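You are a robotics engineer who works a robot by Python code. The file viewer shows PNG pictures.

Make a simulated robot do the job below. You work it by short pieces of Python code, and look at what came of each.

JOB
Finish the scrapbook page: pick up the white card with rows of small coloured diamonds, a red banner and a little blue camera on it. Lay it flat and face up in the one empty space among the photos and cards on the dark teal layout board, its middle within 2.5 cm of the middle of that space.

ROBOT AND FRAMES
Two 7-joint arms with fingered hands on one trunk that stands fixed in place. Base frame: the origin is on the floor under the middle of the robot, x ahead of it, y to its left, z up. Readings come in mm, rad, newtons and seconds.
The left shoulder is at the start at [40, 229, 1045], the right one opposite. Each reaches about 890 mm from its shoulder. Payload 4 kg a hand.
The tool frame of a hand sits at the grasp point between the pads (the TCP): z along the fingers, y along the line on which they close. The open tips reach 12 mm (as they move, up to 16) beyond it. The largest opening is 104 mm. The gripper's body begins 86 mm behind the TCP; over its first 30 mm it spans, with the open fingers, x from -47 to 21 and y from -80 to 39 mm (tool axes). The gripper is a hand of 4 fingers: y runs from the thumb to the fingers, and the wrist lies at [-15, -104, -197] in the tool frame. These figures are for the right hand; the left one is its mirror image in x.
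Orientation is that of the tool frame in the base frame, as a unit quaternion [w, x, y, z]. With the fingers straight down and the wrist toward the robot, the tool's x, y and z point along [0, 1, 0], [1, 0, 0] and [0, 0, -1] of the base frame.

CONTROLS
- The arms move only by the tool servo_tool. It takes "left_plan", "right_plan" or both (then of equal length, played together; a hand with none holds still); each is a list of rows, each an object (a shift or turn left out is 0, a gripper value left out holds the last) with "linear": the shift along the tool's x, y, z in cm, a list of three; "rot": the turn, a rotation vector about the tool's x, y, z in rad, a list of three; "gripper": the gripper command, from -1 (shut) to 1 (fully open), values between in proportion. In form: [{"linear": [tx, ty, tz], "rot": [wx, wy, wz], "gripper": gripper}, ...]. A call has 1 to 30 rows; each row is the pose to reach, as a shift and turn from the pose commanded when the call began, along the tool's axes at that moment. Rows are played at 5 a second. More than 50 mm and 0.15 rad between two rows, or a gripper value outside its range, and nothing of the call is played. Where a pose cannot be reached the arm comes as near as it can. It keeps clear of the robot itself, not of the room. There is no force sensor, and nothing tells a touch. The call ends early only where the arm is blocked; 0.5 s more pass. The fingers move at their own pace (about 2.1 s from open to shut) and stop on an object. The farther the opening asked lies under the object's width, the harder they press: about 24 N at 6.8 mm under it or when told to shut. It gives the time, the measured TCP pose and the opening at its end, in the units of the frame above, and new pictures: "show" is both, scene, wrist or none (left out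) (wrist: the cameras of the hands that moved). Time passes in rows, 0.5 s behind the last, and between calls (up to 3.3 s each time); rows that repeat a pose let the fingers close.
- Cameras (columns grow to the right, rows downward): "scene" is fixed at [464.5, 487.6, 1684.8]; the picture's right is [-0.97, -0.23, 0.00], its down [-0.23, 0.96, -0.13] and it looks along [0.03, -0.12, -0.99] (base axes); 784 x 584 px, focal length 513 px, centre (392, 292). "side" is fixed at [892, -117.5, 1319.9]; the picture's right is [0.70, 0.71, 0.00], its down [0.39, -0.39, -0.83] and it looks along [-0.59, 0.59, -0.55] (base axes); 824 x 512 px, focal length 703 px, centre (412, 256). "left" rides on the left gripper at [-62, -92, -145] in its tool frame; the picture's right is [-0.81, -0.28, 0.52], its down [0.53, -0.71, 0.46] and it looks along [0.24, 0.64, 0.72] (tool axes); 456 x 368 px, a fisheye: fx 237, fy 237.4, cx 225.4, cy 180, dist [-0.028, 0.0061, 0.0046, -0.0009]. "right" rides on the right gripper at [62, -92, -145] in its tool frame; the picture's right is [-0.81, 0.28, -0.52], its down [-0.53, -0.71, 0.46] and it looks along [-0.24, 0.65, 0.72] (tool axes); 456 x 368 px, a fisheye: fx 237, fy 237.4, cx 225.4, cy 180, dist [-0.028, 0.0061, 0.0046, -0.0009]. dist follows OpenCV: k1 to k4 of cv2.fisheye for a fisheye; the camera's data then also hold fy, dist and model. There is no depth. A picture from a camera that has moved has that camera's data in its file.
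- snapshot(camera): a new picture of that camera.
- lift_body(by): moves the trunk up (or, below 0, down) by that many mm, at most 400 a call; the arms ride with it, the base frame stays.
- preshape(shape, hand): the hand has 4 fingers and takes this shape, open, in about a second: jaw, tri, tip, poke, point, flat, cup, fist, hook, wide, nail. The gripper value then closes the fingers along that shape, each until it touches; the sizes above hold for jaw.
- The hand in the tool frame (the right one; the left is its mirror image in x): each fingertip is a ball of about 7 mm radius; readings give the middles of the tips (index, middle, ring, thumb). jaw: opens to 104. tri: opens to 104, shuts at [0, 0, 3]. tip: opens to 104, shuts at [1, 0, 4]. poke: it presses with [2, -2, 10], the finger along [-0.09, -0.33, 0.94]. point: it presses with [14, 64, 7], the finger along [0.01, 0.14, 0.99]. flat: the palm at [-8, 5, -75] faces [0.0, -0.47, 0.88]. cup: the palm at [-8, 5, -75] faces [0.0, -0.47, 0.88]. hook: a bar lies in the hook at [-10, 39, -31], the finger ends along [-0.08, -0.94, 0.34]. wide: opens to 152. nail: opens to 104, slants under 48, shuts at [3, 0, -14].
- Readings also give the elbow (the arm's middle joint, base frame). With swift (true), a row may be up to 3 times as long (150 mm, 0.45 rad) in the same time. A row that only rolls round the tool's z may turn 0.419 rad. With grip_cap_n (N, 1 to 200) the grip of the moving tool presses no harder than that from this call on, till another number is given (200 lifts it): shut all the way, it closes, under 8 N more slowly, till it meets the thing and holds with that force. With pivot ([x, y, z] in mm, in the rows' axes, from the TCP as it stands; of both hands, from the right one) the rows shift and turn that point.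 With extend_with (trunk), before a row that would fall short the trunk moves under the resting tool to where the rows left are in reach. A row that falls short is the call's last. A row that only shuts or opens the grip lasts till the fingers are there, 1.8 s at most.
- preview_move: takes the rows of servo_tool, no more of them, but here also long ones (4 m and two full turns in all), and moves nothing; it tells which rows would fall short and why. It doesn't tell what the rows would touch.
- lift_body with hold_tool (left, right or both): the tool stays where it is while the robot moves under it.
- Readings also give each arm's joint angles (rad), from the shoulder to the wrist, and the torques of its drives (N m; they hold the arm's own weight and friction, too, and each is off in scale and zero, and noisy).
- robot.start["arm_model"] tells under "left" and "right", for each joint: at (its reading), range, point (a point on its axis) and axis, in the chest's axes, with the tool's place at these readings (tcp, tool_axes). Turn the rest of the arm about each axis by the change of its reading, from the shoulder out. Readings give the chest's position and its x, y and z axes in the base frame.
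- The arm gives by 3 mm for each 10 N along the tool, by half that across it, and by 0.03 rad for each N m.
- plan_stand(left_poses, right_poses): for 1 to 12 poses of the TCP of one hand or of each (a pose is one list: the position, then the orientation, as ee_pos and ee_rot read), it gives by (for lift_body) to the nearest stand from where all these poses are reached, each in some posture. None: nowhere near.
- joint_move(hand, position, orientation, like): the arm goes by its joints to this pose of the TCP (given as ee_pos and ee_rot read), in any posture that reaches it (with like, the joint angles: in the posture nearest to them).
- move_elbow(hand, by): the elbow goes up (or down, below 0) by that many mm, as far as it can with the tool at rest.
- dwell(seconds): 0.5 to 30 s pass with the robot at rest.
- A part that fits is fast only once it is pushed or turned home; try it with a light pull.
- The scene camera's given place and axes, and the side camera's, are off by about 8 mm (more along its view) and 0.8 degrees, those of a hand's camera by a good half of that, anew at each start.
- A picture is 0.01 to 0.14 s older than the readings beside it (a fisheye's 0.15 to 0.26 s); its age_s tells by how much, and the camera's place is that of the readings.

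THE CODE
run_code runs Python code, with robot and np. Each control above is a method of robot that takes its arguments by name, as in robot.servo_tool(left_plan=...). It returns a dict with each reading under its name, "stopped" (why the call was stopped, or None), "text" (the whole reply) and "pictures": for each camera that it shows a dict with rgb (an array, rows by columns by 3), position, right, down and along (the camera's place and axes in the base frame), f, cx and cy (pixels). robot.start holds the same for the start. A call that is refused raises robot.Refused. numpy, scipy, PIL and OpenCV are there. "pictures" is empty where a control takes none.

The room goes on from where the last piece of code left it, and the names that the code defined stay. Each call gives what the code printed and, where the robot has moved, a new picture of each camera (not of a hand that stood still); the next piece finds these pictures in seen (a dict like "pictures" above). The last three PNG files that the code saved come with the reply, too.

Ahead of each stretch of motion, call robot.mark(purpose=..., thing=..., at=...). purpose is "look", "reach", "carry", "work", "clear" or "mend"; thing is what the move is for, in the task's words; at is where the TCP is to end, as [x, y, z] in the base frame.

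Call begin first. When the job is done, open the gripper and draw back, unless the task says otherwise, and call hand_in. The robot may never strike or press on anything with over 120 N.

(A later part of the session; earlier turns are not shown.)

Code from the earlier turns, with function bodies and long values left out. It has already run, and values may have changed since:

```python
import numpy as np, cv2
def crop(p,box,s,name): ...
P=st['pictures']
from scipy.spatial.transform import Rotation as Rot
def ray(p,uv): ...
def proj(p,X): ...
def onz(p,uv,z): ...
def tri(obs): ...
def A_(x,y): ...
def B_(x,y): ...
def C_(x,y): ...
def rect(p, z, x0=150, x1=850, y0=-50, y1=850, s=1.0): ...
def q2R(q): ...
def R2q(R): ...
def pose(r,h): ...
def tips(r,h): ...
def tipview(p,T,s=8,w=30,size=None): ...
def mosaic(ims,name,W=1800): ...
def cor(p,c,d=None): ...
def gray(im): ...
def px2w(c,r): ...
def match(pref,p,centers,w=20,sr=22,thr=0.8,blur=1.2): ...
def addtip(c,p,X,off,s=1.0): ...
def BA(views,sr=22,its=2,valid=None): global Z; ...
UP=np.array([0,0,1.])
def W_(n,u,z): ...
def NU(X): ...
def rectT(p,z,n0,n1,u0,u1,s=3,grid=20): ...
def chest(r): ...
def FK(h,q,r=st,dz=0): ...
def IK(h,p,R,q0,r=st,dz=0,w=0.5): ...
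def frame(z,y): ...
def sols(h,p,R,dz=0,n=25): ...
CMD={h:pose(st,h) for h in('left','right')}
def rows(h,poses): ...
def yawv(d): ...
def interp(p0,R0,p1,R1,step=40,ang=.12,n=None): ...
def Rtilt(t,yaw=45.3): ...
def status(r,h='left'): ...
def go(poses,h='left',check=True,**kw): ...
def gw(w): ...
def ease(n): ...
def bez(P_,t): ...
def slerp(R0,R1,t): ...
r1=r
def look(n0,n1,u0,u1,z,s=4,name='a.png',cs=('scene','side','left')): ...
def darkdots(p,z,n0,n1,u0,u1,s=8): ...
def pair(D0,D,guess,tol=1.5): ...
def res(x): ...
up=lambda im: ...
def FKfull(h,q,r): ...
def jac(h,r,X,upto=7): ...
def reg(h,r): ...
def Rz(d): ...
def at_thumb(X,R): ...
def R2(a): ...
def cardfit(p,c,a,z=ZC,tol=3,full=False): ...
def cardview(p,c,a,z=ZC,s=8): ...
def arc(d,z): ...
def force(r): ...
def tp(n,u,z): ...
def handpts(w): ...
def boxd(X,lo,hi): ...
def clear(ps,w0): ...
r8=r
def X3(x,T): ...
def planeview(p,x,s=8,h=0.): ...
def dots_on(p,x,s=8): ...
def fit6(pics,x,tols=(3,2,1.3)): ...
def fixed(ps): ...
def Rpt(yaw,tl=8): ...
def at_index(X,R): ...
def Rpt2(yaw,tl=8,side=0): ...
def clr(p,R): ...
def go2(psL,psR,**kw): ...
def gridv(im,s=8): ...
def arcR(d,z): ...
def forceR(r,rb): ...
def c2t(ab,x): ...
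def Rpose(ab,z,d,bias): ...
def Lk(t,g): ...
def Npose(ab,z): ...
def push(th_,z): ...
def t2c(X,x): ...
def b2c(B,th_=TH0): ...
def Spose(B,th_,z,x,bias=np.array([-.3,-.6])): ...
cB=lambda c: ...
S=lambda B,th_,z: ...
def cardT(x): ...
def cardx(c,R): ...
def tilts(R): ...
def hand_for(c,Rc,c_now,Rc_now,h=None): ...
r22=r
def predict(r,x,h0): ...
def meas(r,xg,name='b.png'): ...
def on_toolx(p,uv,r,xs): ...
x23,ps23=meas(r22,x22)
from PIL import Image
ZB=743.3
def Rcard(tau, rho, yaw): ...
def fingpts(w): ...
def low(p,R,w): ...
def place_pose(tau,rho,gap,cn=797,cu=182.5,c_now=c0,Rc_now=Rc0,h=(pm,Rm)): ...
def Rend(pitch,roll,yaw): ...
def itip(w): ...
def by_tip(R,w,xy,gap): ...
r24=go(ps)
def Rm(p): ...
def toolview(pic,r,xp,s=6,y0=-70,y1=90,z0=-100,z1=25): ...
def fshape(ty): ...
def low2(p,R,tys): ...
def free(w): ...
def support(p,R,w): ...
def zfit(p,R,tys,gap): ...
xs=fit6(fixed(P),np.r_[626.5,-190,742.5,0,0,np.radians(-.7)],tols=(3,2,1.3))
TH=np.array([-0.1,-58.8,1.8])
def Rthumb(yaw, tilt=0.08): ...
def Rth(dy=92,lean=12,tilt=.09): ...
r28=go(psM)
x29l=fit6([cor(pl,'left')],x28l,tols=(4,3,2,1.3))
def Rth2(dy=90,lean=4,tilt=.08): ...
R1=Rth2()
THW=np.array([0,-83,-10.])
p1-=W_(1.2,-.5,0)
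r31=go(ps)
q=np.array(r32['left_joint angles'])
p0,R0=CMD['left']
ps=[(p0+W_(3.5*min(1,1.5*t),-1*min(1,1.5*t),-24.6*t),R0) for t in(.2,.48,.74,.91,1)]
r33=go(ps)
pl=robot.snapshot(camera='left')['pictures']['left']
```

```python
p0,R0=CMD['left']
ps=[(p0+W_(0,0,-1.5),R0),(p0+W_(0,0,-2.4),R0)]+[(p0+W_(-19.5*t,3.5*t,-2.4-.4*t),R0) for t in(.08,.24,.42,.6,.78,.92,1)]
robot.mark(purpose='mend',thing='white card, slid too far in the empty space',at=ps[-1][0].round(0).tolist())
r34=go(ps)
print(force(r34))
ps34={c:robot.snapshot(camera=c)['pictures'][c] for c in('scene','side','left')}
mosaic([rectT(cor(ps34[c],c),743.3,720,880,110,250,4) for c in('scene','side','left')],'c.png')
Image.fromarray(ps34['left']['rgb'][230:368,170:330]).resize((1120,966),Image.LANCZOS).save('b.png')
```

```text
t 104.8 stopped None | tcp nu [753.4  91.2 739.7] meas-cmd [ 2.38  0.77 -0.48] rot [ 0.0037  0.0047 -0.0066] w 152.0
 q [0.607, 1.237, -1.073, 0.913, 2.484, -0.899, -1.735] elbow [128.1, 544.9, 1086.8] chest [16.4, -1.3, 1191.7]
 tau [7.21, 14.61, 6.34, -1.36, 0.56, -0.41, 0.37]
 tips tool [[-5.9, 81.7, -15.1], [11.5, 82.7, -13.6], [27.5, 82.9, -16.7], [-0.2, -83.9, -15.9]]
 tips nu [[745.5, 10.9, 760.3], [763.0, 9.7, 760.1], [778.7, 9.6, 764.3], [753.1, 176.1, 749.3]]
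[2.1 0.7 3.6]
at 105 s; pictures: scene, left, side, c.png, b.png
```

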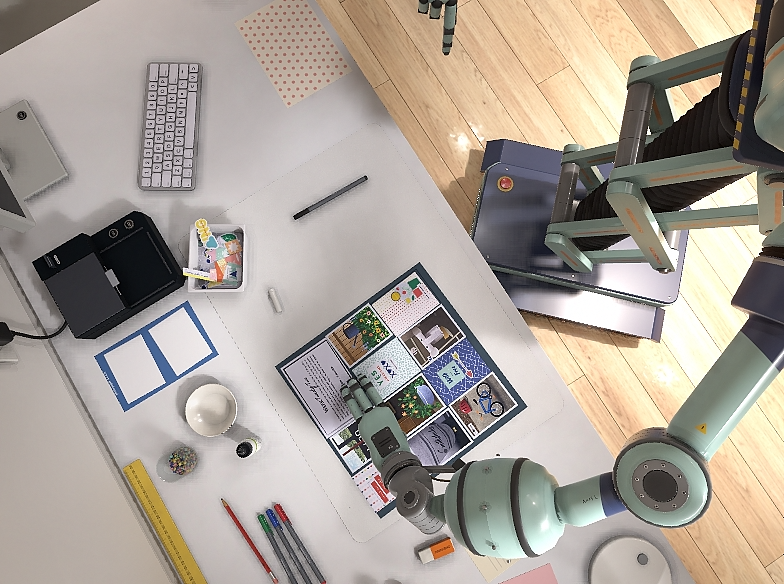

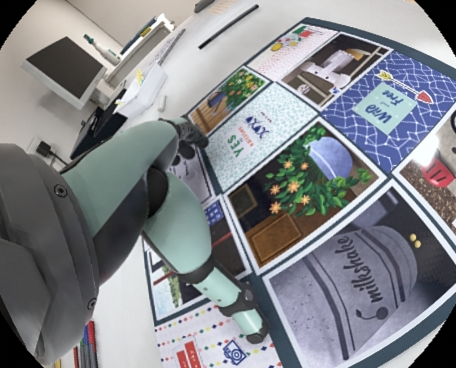

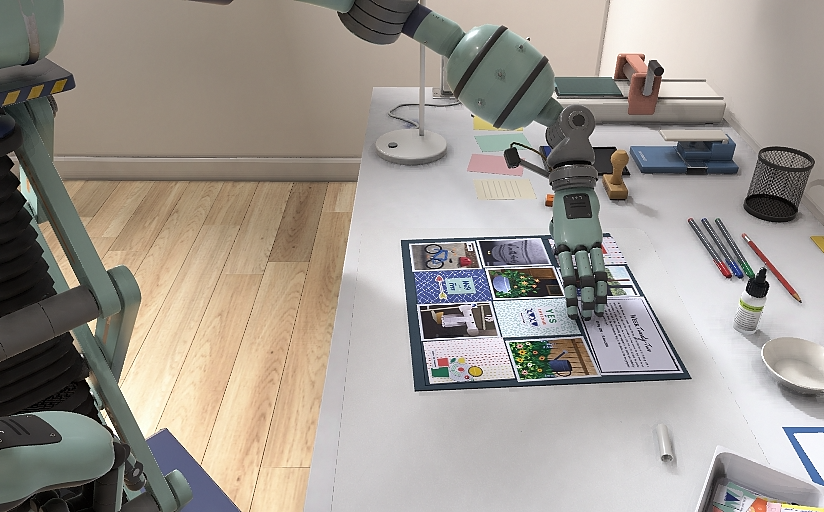

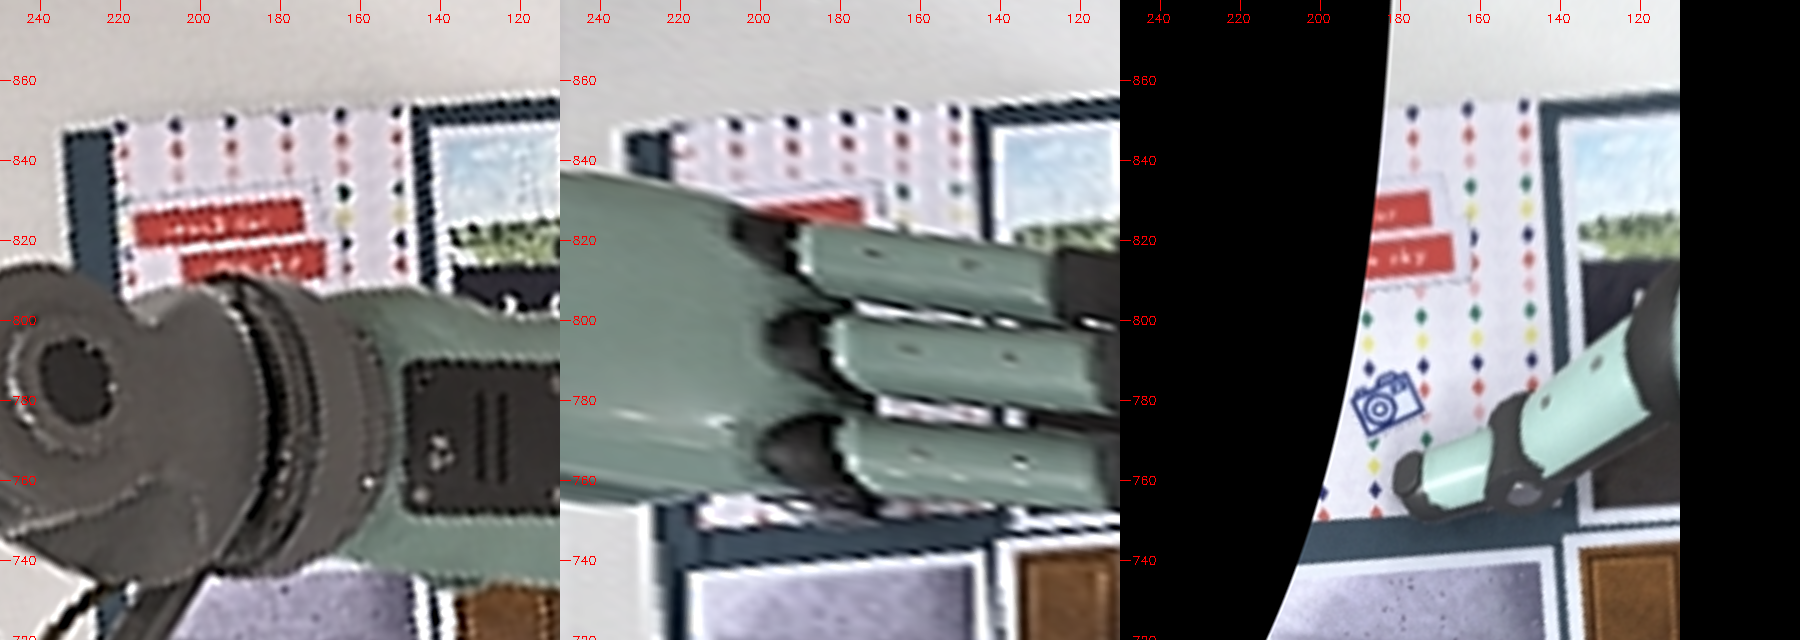

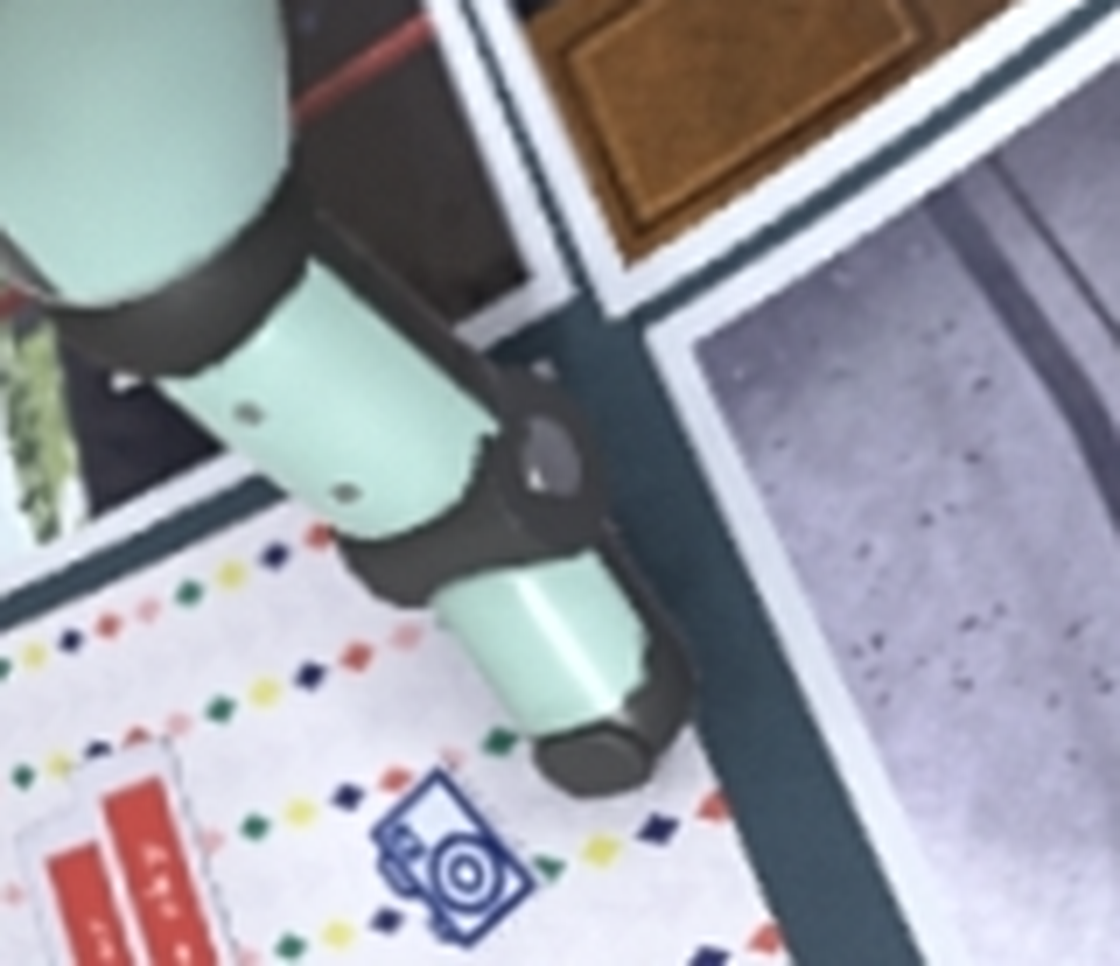

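```python
sc=cor(ps23['scene'],'scene')
def hitz(p,uv,z):
    d=Rm(p)@np.array([(uv[0]-p['cx'])/p['f'],(uv[1]-p['cy'])/p['f'],1]); return p['position']+d*(z-p['position'][2])/d[2]
print('lamp pole',NU(hitz(cor(ps23['side'],'side'),(421,135),760)).round(0),'elbows so far',[NU(np.array(r['left_elbow'])).round(0).tolist() for r in(r1,r8,r22,r24,r28,r34)])
p0,R0=CMD['left']
R1=Rth2(dy=85,lean=20,tilt=.05); p1=W_(600,30,870)
ps=[(p0+UP*3,R0),(p0+UP*10,R0)]
for t in(.05,.14,.26,.4,.55,.7,.83,.93,1): ps.append((bez([p0+UP*10,p0+UP*90,p1],t),slerp(R0,R1,t)))
q=np.array(r34['left_joint angles'])
for p,R in ps[1::2]+[ps[-1]]:
    q,e=IK('left',p-R@[0,12,0],R,q,r=r34,w=3); o=FK('left',q,r34,0)[2]; print(NU(p).round(0),q.round(2),round(e,1),NU(np.array(o[3][0]) if isinstance(o[3],(tuple,list)) else np.array(o[3])).round(0))
psR=ps
```

```text
lamp pole [553. 566. 760.] elbows so far [[443.0, 152.0, 963.0], [399.0, 60.0, 930.0], [496.0, 234.0, 1061.0], [476.0, 321.0, 1140.0], [473.0, 325.0, 1119.0], [477.0, 292.0, 1087.0]]
[751.  90. 750.] [ 0.62  1.24 -1.07  0.88  2.48 -0.93 -1.74] 0.0 [ 481.  288. 1088.]
[748.  89. 772.] [ 0.6   1.32 -1.07  1.02  2.48 -0.86 -1.71] 0.0 [ 477.  306. 1108.]
[727.  81. 808.] [ 0.57  1.47 -1.08  1.3   2.49 -0.7  -1.67] 0.0 [ 465.  338. 1149.]
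[677.  61. 842.] [ 0.54  1.65 -1.11  1.66  2.43 -0.46 -1.57] 0.1 [ 446.  365. 1199.]
[620.  38. 864.] [ 0.38  1.78 -1.01  1.96  2.25 -0.23 -1.37] 0.1 [ 434.  372. 1241.]
[600.  30. 870.] [ 0.23  1.83 -0.9   2.05  2.17 -0.13 -1.27] 0.1 [ 435.  366. 1261.]
at 105 s; pictures: none, as the robot has not moved
```

```python
p0,R0=CMD['left']
R1=Rth2(dy=88,lean=8,tilt=.05); p1=W_(670,-10,830)
ps=[(p0+UP*3,R0),(p0+UP*10,R0)]
for t in(.06,.16,.3,.45,.6,.75,.87,.95,1): ps.append((bez([p0+UP*10,p0+UP*75,p1],t),slerp(R0,R1,t)))
q=np.array(r34['left_joint angles'])
for p,R in ps[1::2]+[ps[-1]]:
    q,e=IK('left',p-R@[0,12,0],R,q,r=r34,w=3); o=FK('left',q,r34,0)[2]; el=NU(np.array(o[3][0]) if isinstance(o[3],(tuple,list)) else np.array(o[3])); print(NU(p).round(0),round(e,1),el.round(0))
robot.mark(purpose='clear',thing='white card with diamonds, red banner and blue camera',at=p1.round(0).tolist())
r35=go(ps)
ps35={c:robot.snapshot(camera=c)['pictures'][c] for c in('scene','side')}
mosaic([rectT(cor(ps35[c],c),743.3,720,870,110,250,6) for c in('scene','side')],'c.png')
x35=fit6(fixed(ps35),np.r_[801.5,183,743.5,0,0,np.radians(4)],tols=(3,2,1.3)); print(tilts(cardT(x35)[1]))
mosaic([gridv(planeview(cor(ps35['scene'],'scene'),x35,h=.4)),gridv(planeview(cor(P['scene'],'scene'),xs,h=.4))],'b.png')
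```

```text
[751.  90. 750.] 0.0 [ 481.  288. 1088.]
[749.  88. 770.] 0.0 [ 479.  300. 1103.]
[735.  70. 799.] 0.0 [ 474.  319. 1129.]
[705.  34. 819.] 0.0 [ 470.  331. 1147.]
[678.  -0. 828.] 0.1 [ 469.  332. 1151.]
[670. -10. 830.] 0.0 [ 470.  332. 1151.]
t 107.4 stopped None | tcp nu [670.8  -9.5 828.1] meas-cmd [ 0.79  0.48 -1.9 ] rot [-0.0007  0.004   0.0018] w 151.6
 q [0.7, 1.47, -1.119, 1.651, 2.018, -0.576, -1.068] elbow [91.1, 568.1, 1151.5] chest [16.4, -1.1, 1191.7]
 tau [8.64, 12.72, 9.89, -0.84, 0.38, 0.21, 0.16]
 tips tool [[-5.9, 81.7, -15.1], [11.5, 82.7, -13.6], [27.5, 82.9, -16.7], [-1.0, -83.2, -15.4]]
 tips nu [[659.7, -90.1, 846.1], [677.1, -91.7, 847.0], [692.5, -92.3, 852.3], [671.1, 74.4, 839.3]]
Traceback (most recent call last):
  File "code78", line 12, in <module>
    x35=fit6(fixed(ps35),np.r_[801.5,183,743.5,0,0,np.radians(4)],tols=(3,2,1.3)); print(tilts(cardT(x35)[1]))
  File "code27", line 28, in fit6
    s=least_squares(lambda y:np.concatenate([(proj(p,X3(y,T))-uv).ravel() for p,T,uv in obs]),x,loss='soft_l1',f_scale=.3,x_scale=[1,1,1,.01,.01,.01]); x=s.x
  File "code27", line 28, in <lambda>
    s=least_squares(lambda y:np.concatenate([(proj(p,X3(y,T))-uv).ravel() for p,T,uv in obs]),x,loss='soft_l1',f_scale=.3,x_scale=[1,1,1,.01,.01,.01]); x=s.x
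                             ~~~~~~~~~~~~~~^^^^^^^^^^^^^^^^^^^^^^^^^^^^^^^^^^^^^^^^^^^^^^^^^^
ValueError: need at least one array to concatenate
at 107 s; pictures: scene, left, side, c.png
```

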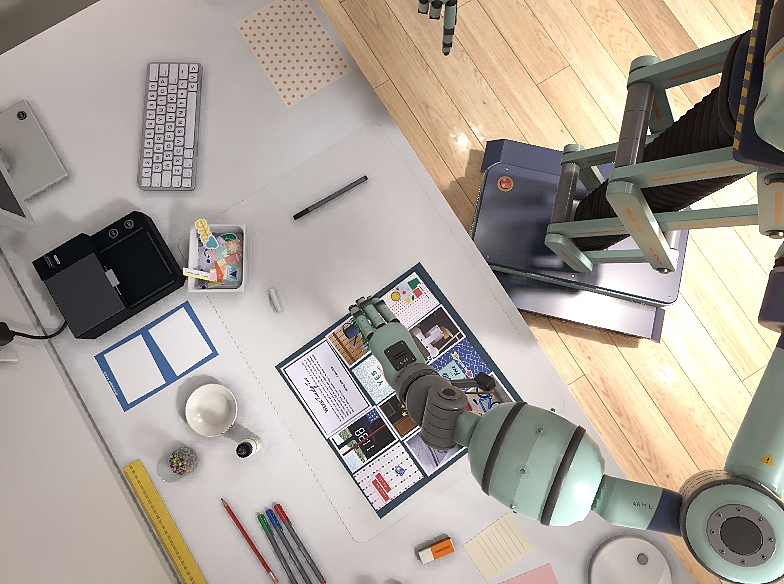

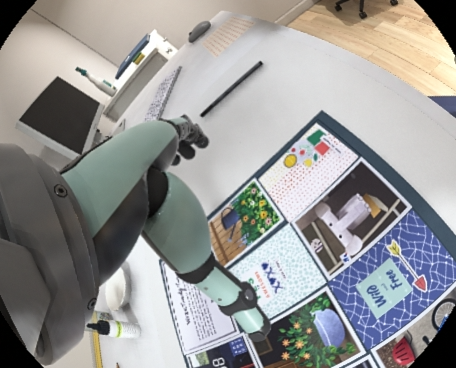

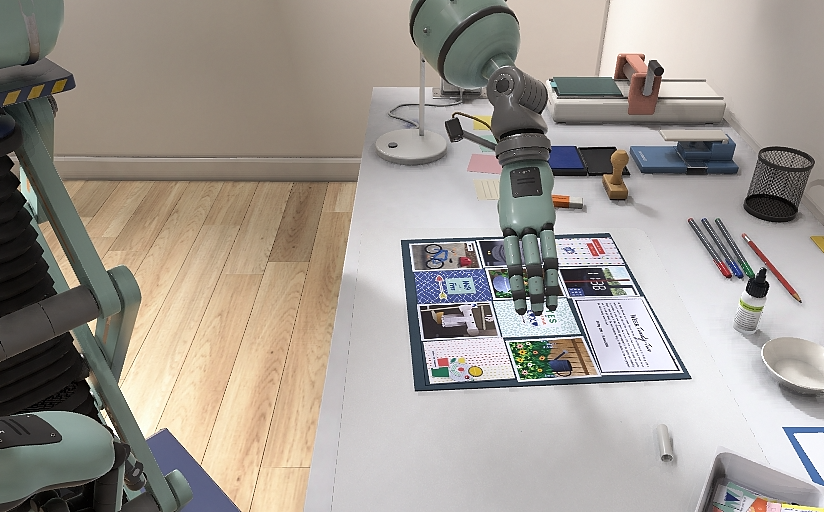

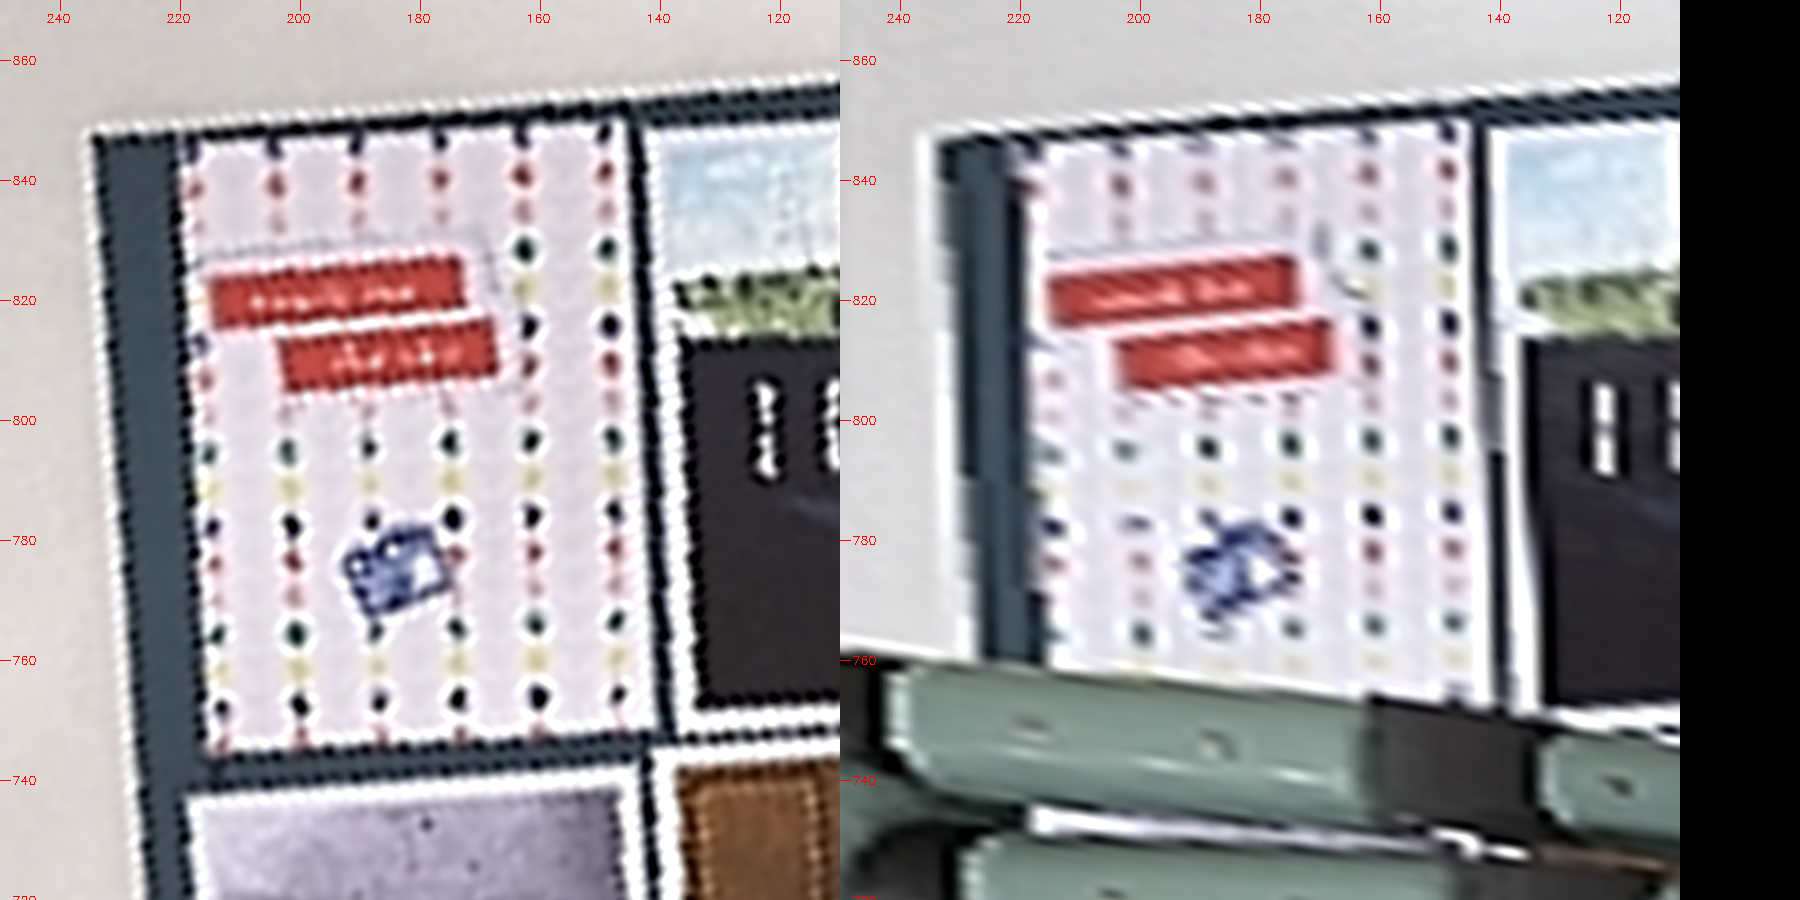

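```python
x35=fit6(fixed(ps35),np.r_[797.5,181,743.5,0,0,np.radians(3.5)],tols=(3,2,1.3)); print(tilts(cardT(x35)[1]),'off middle',np.hypot(x35[0]-794,x35[1]-182).round(1))
mosaic([gridv(planeview(cor(ps35['scene'],'scene'),x35,h=.4)),gridv(planeview(cor(P['scene'],'scene'),xs,h=.4))],'b.png')
def dif(a,b):
    a=a.astype(np.float32); b=b.astype(np.float32); b*=np.median(a,(0,1))/np.median(b,(0,1))
    return np.clip(np.abs(cv2.GaussianBlur(a-b,(0,0),.8)).max(2)*4,0,255).astype(np.uint8)
for c,nm in(('scene','a.png'),('side','c.png')):
    D=dif(P[c]['rgb'],ps35[c]['rgb']); Image.fromarray(np.hstack([P[c]['rgb'],np.dstack([D]*3)])).save(nm)
print(r35['right_width'],r35['left_width'],NU(pose(r35,'right')[0]).round(0))
```

```text
card [797.  180.3 743.2] rotvec deg (about n,u,z) [-0.7  0.3  3.3] [25, 18] 0.11
far-up -0.3  left-up -0.7  yaw 48.6 off middle 3.5
0.0 151.6 [ 312. -430.  905.]
at 107 s; pictures: b.png, a.png, c.png
```

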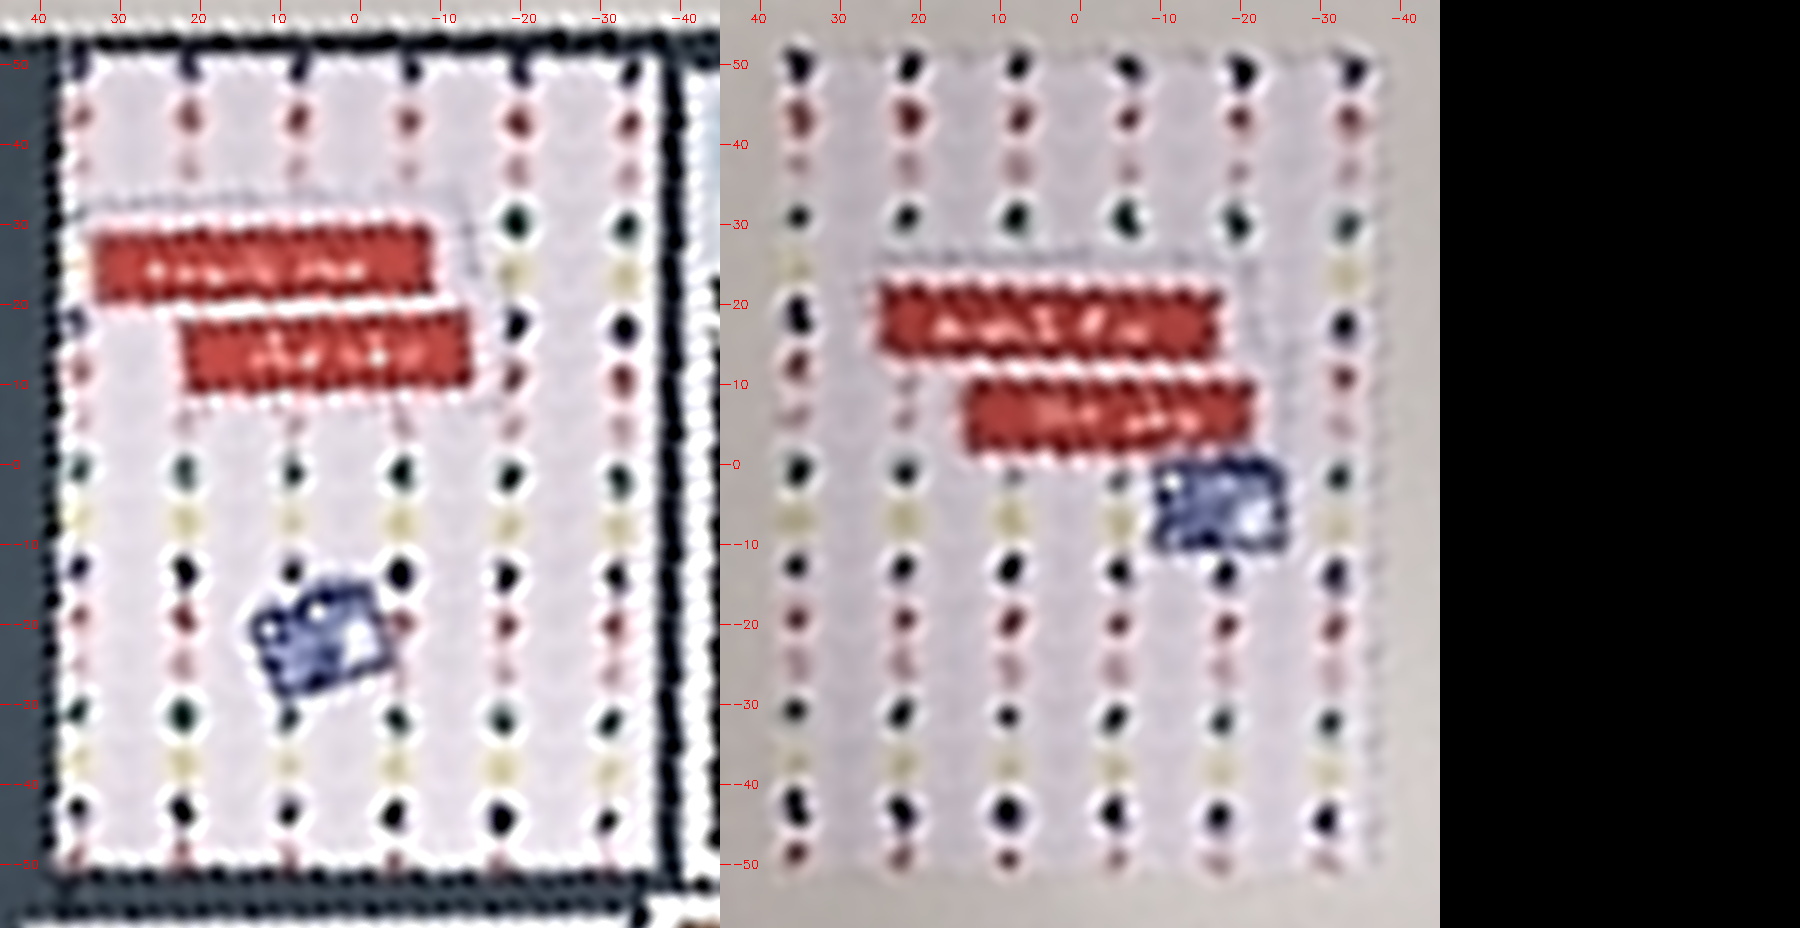

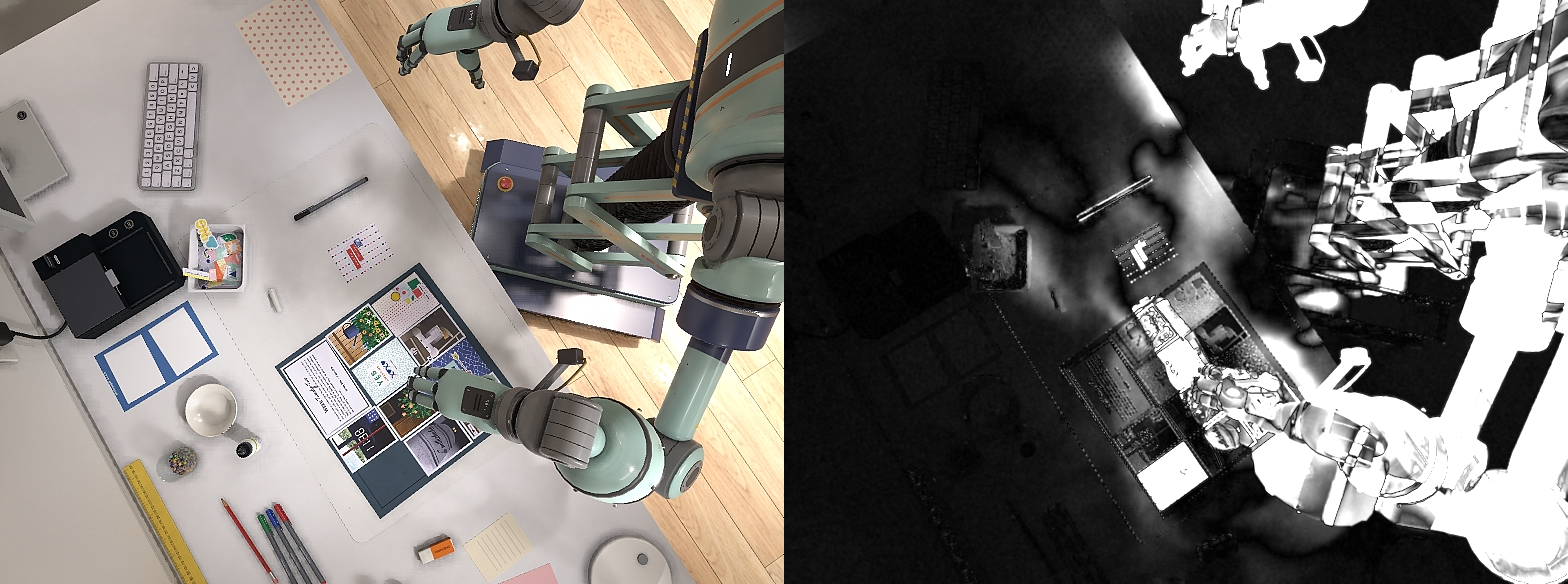

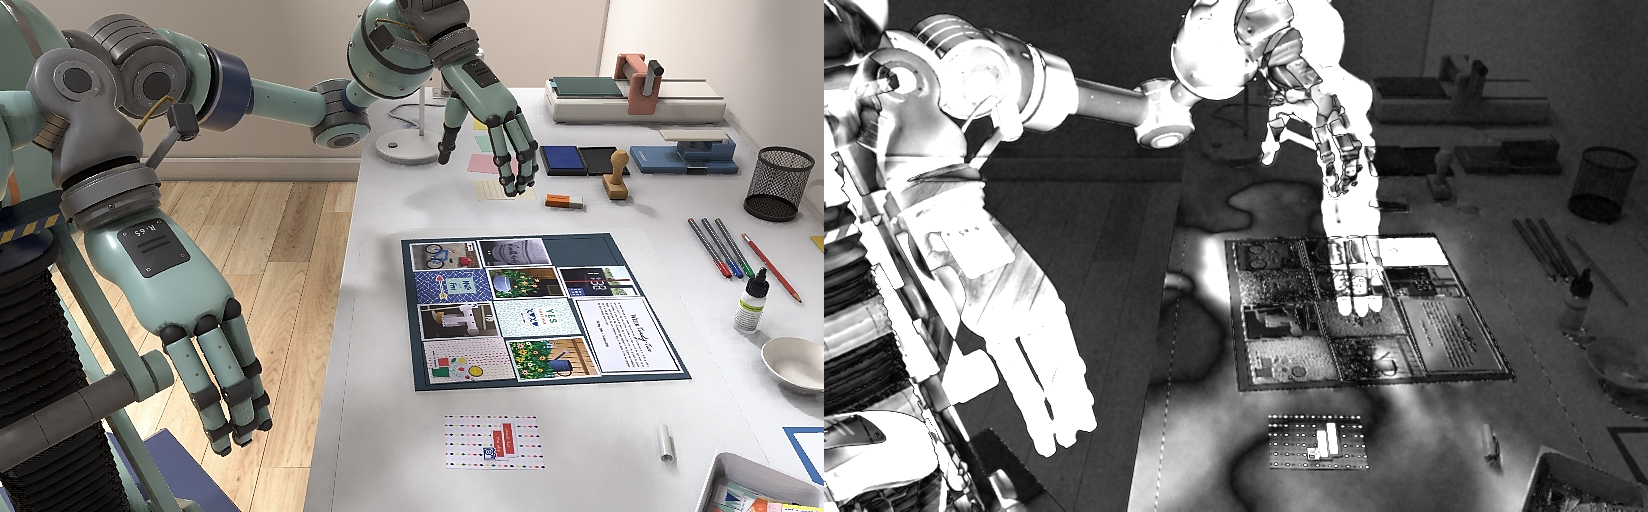

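Request:
hand_in()

```text
Handed in.
```

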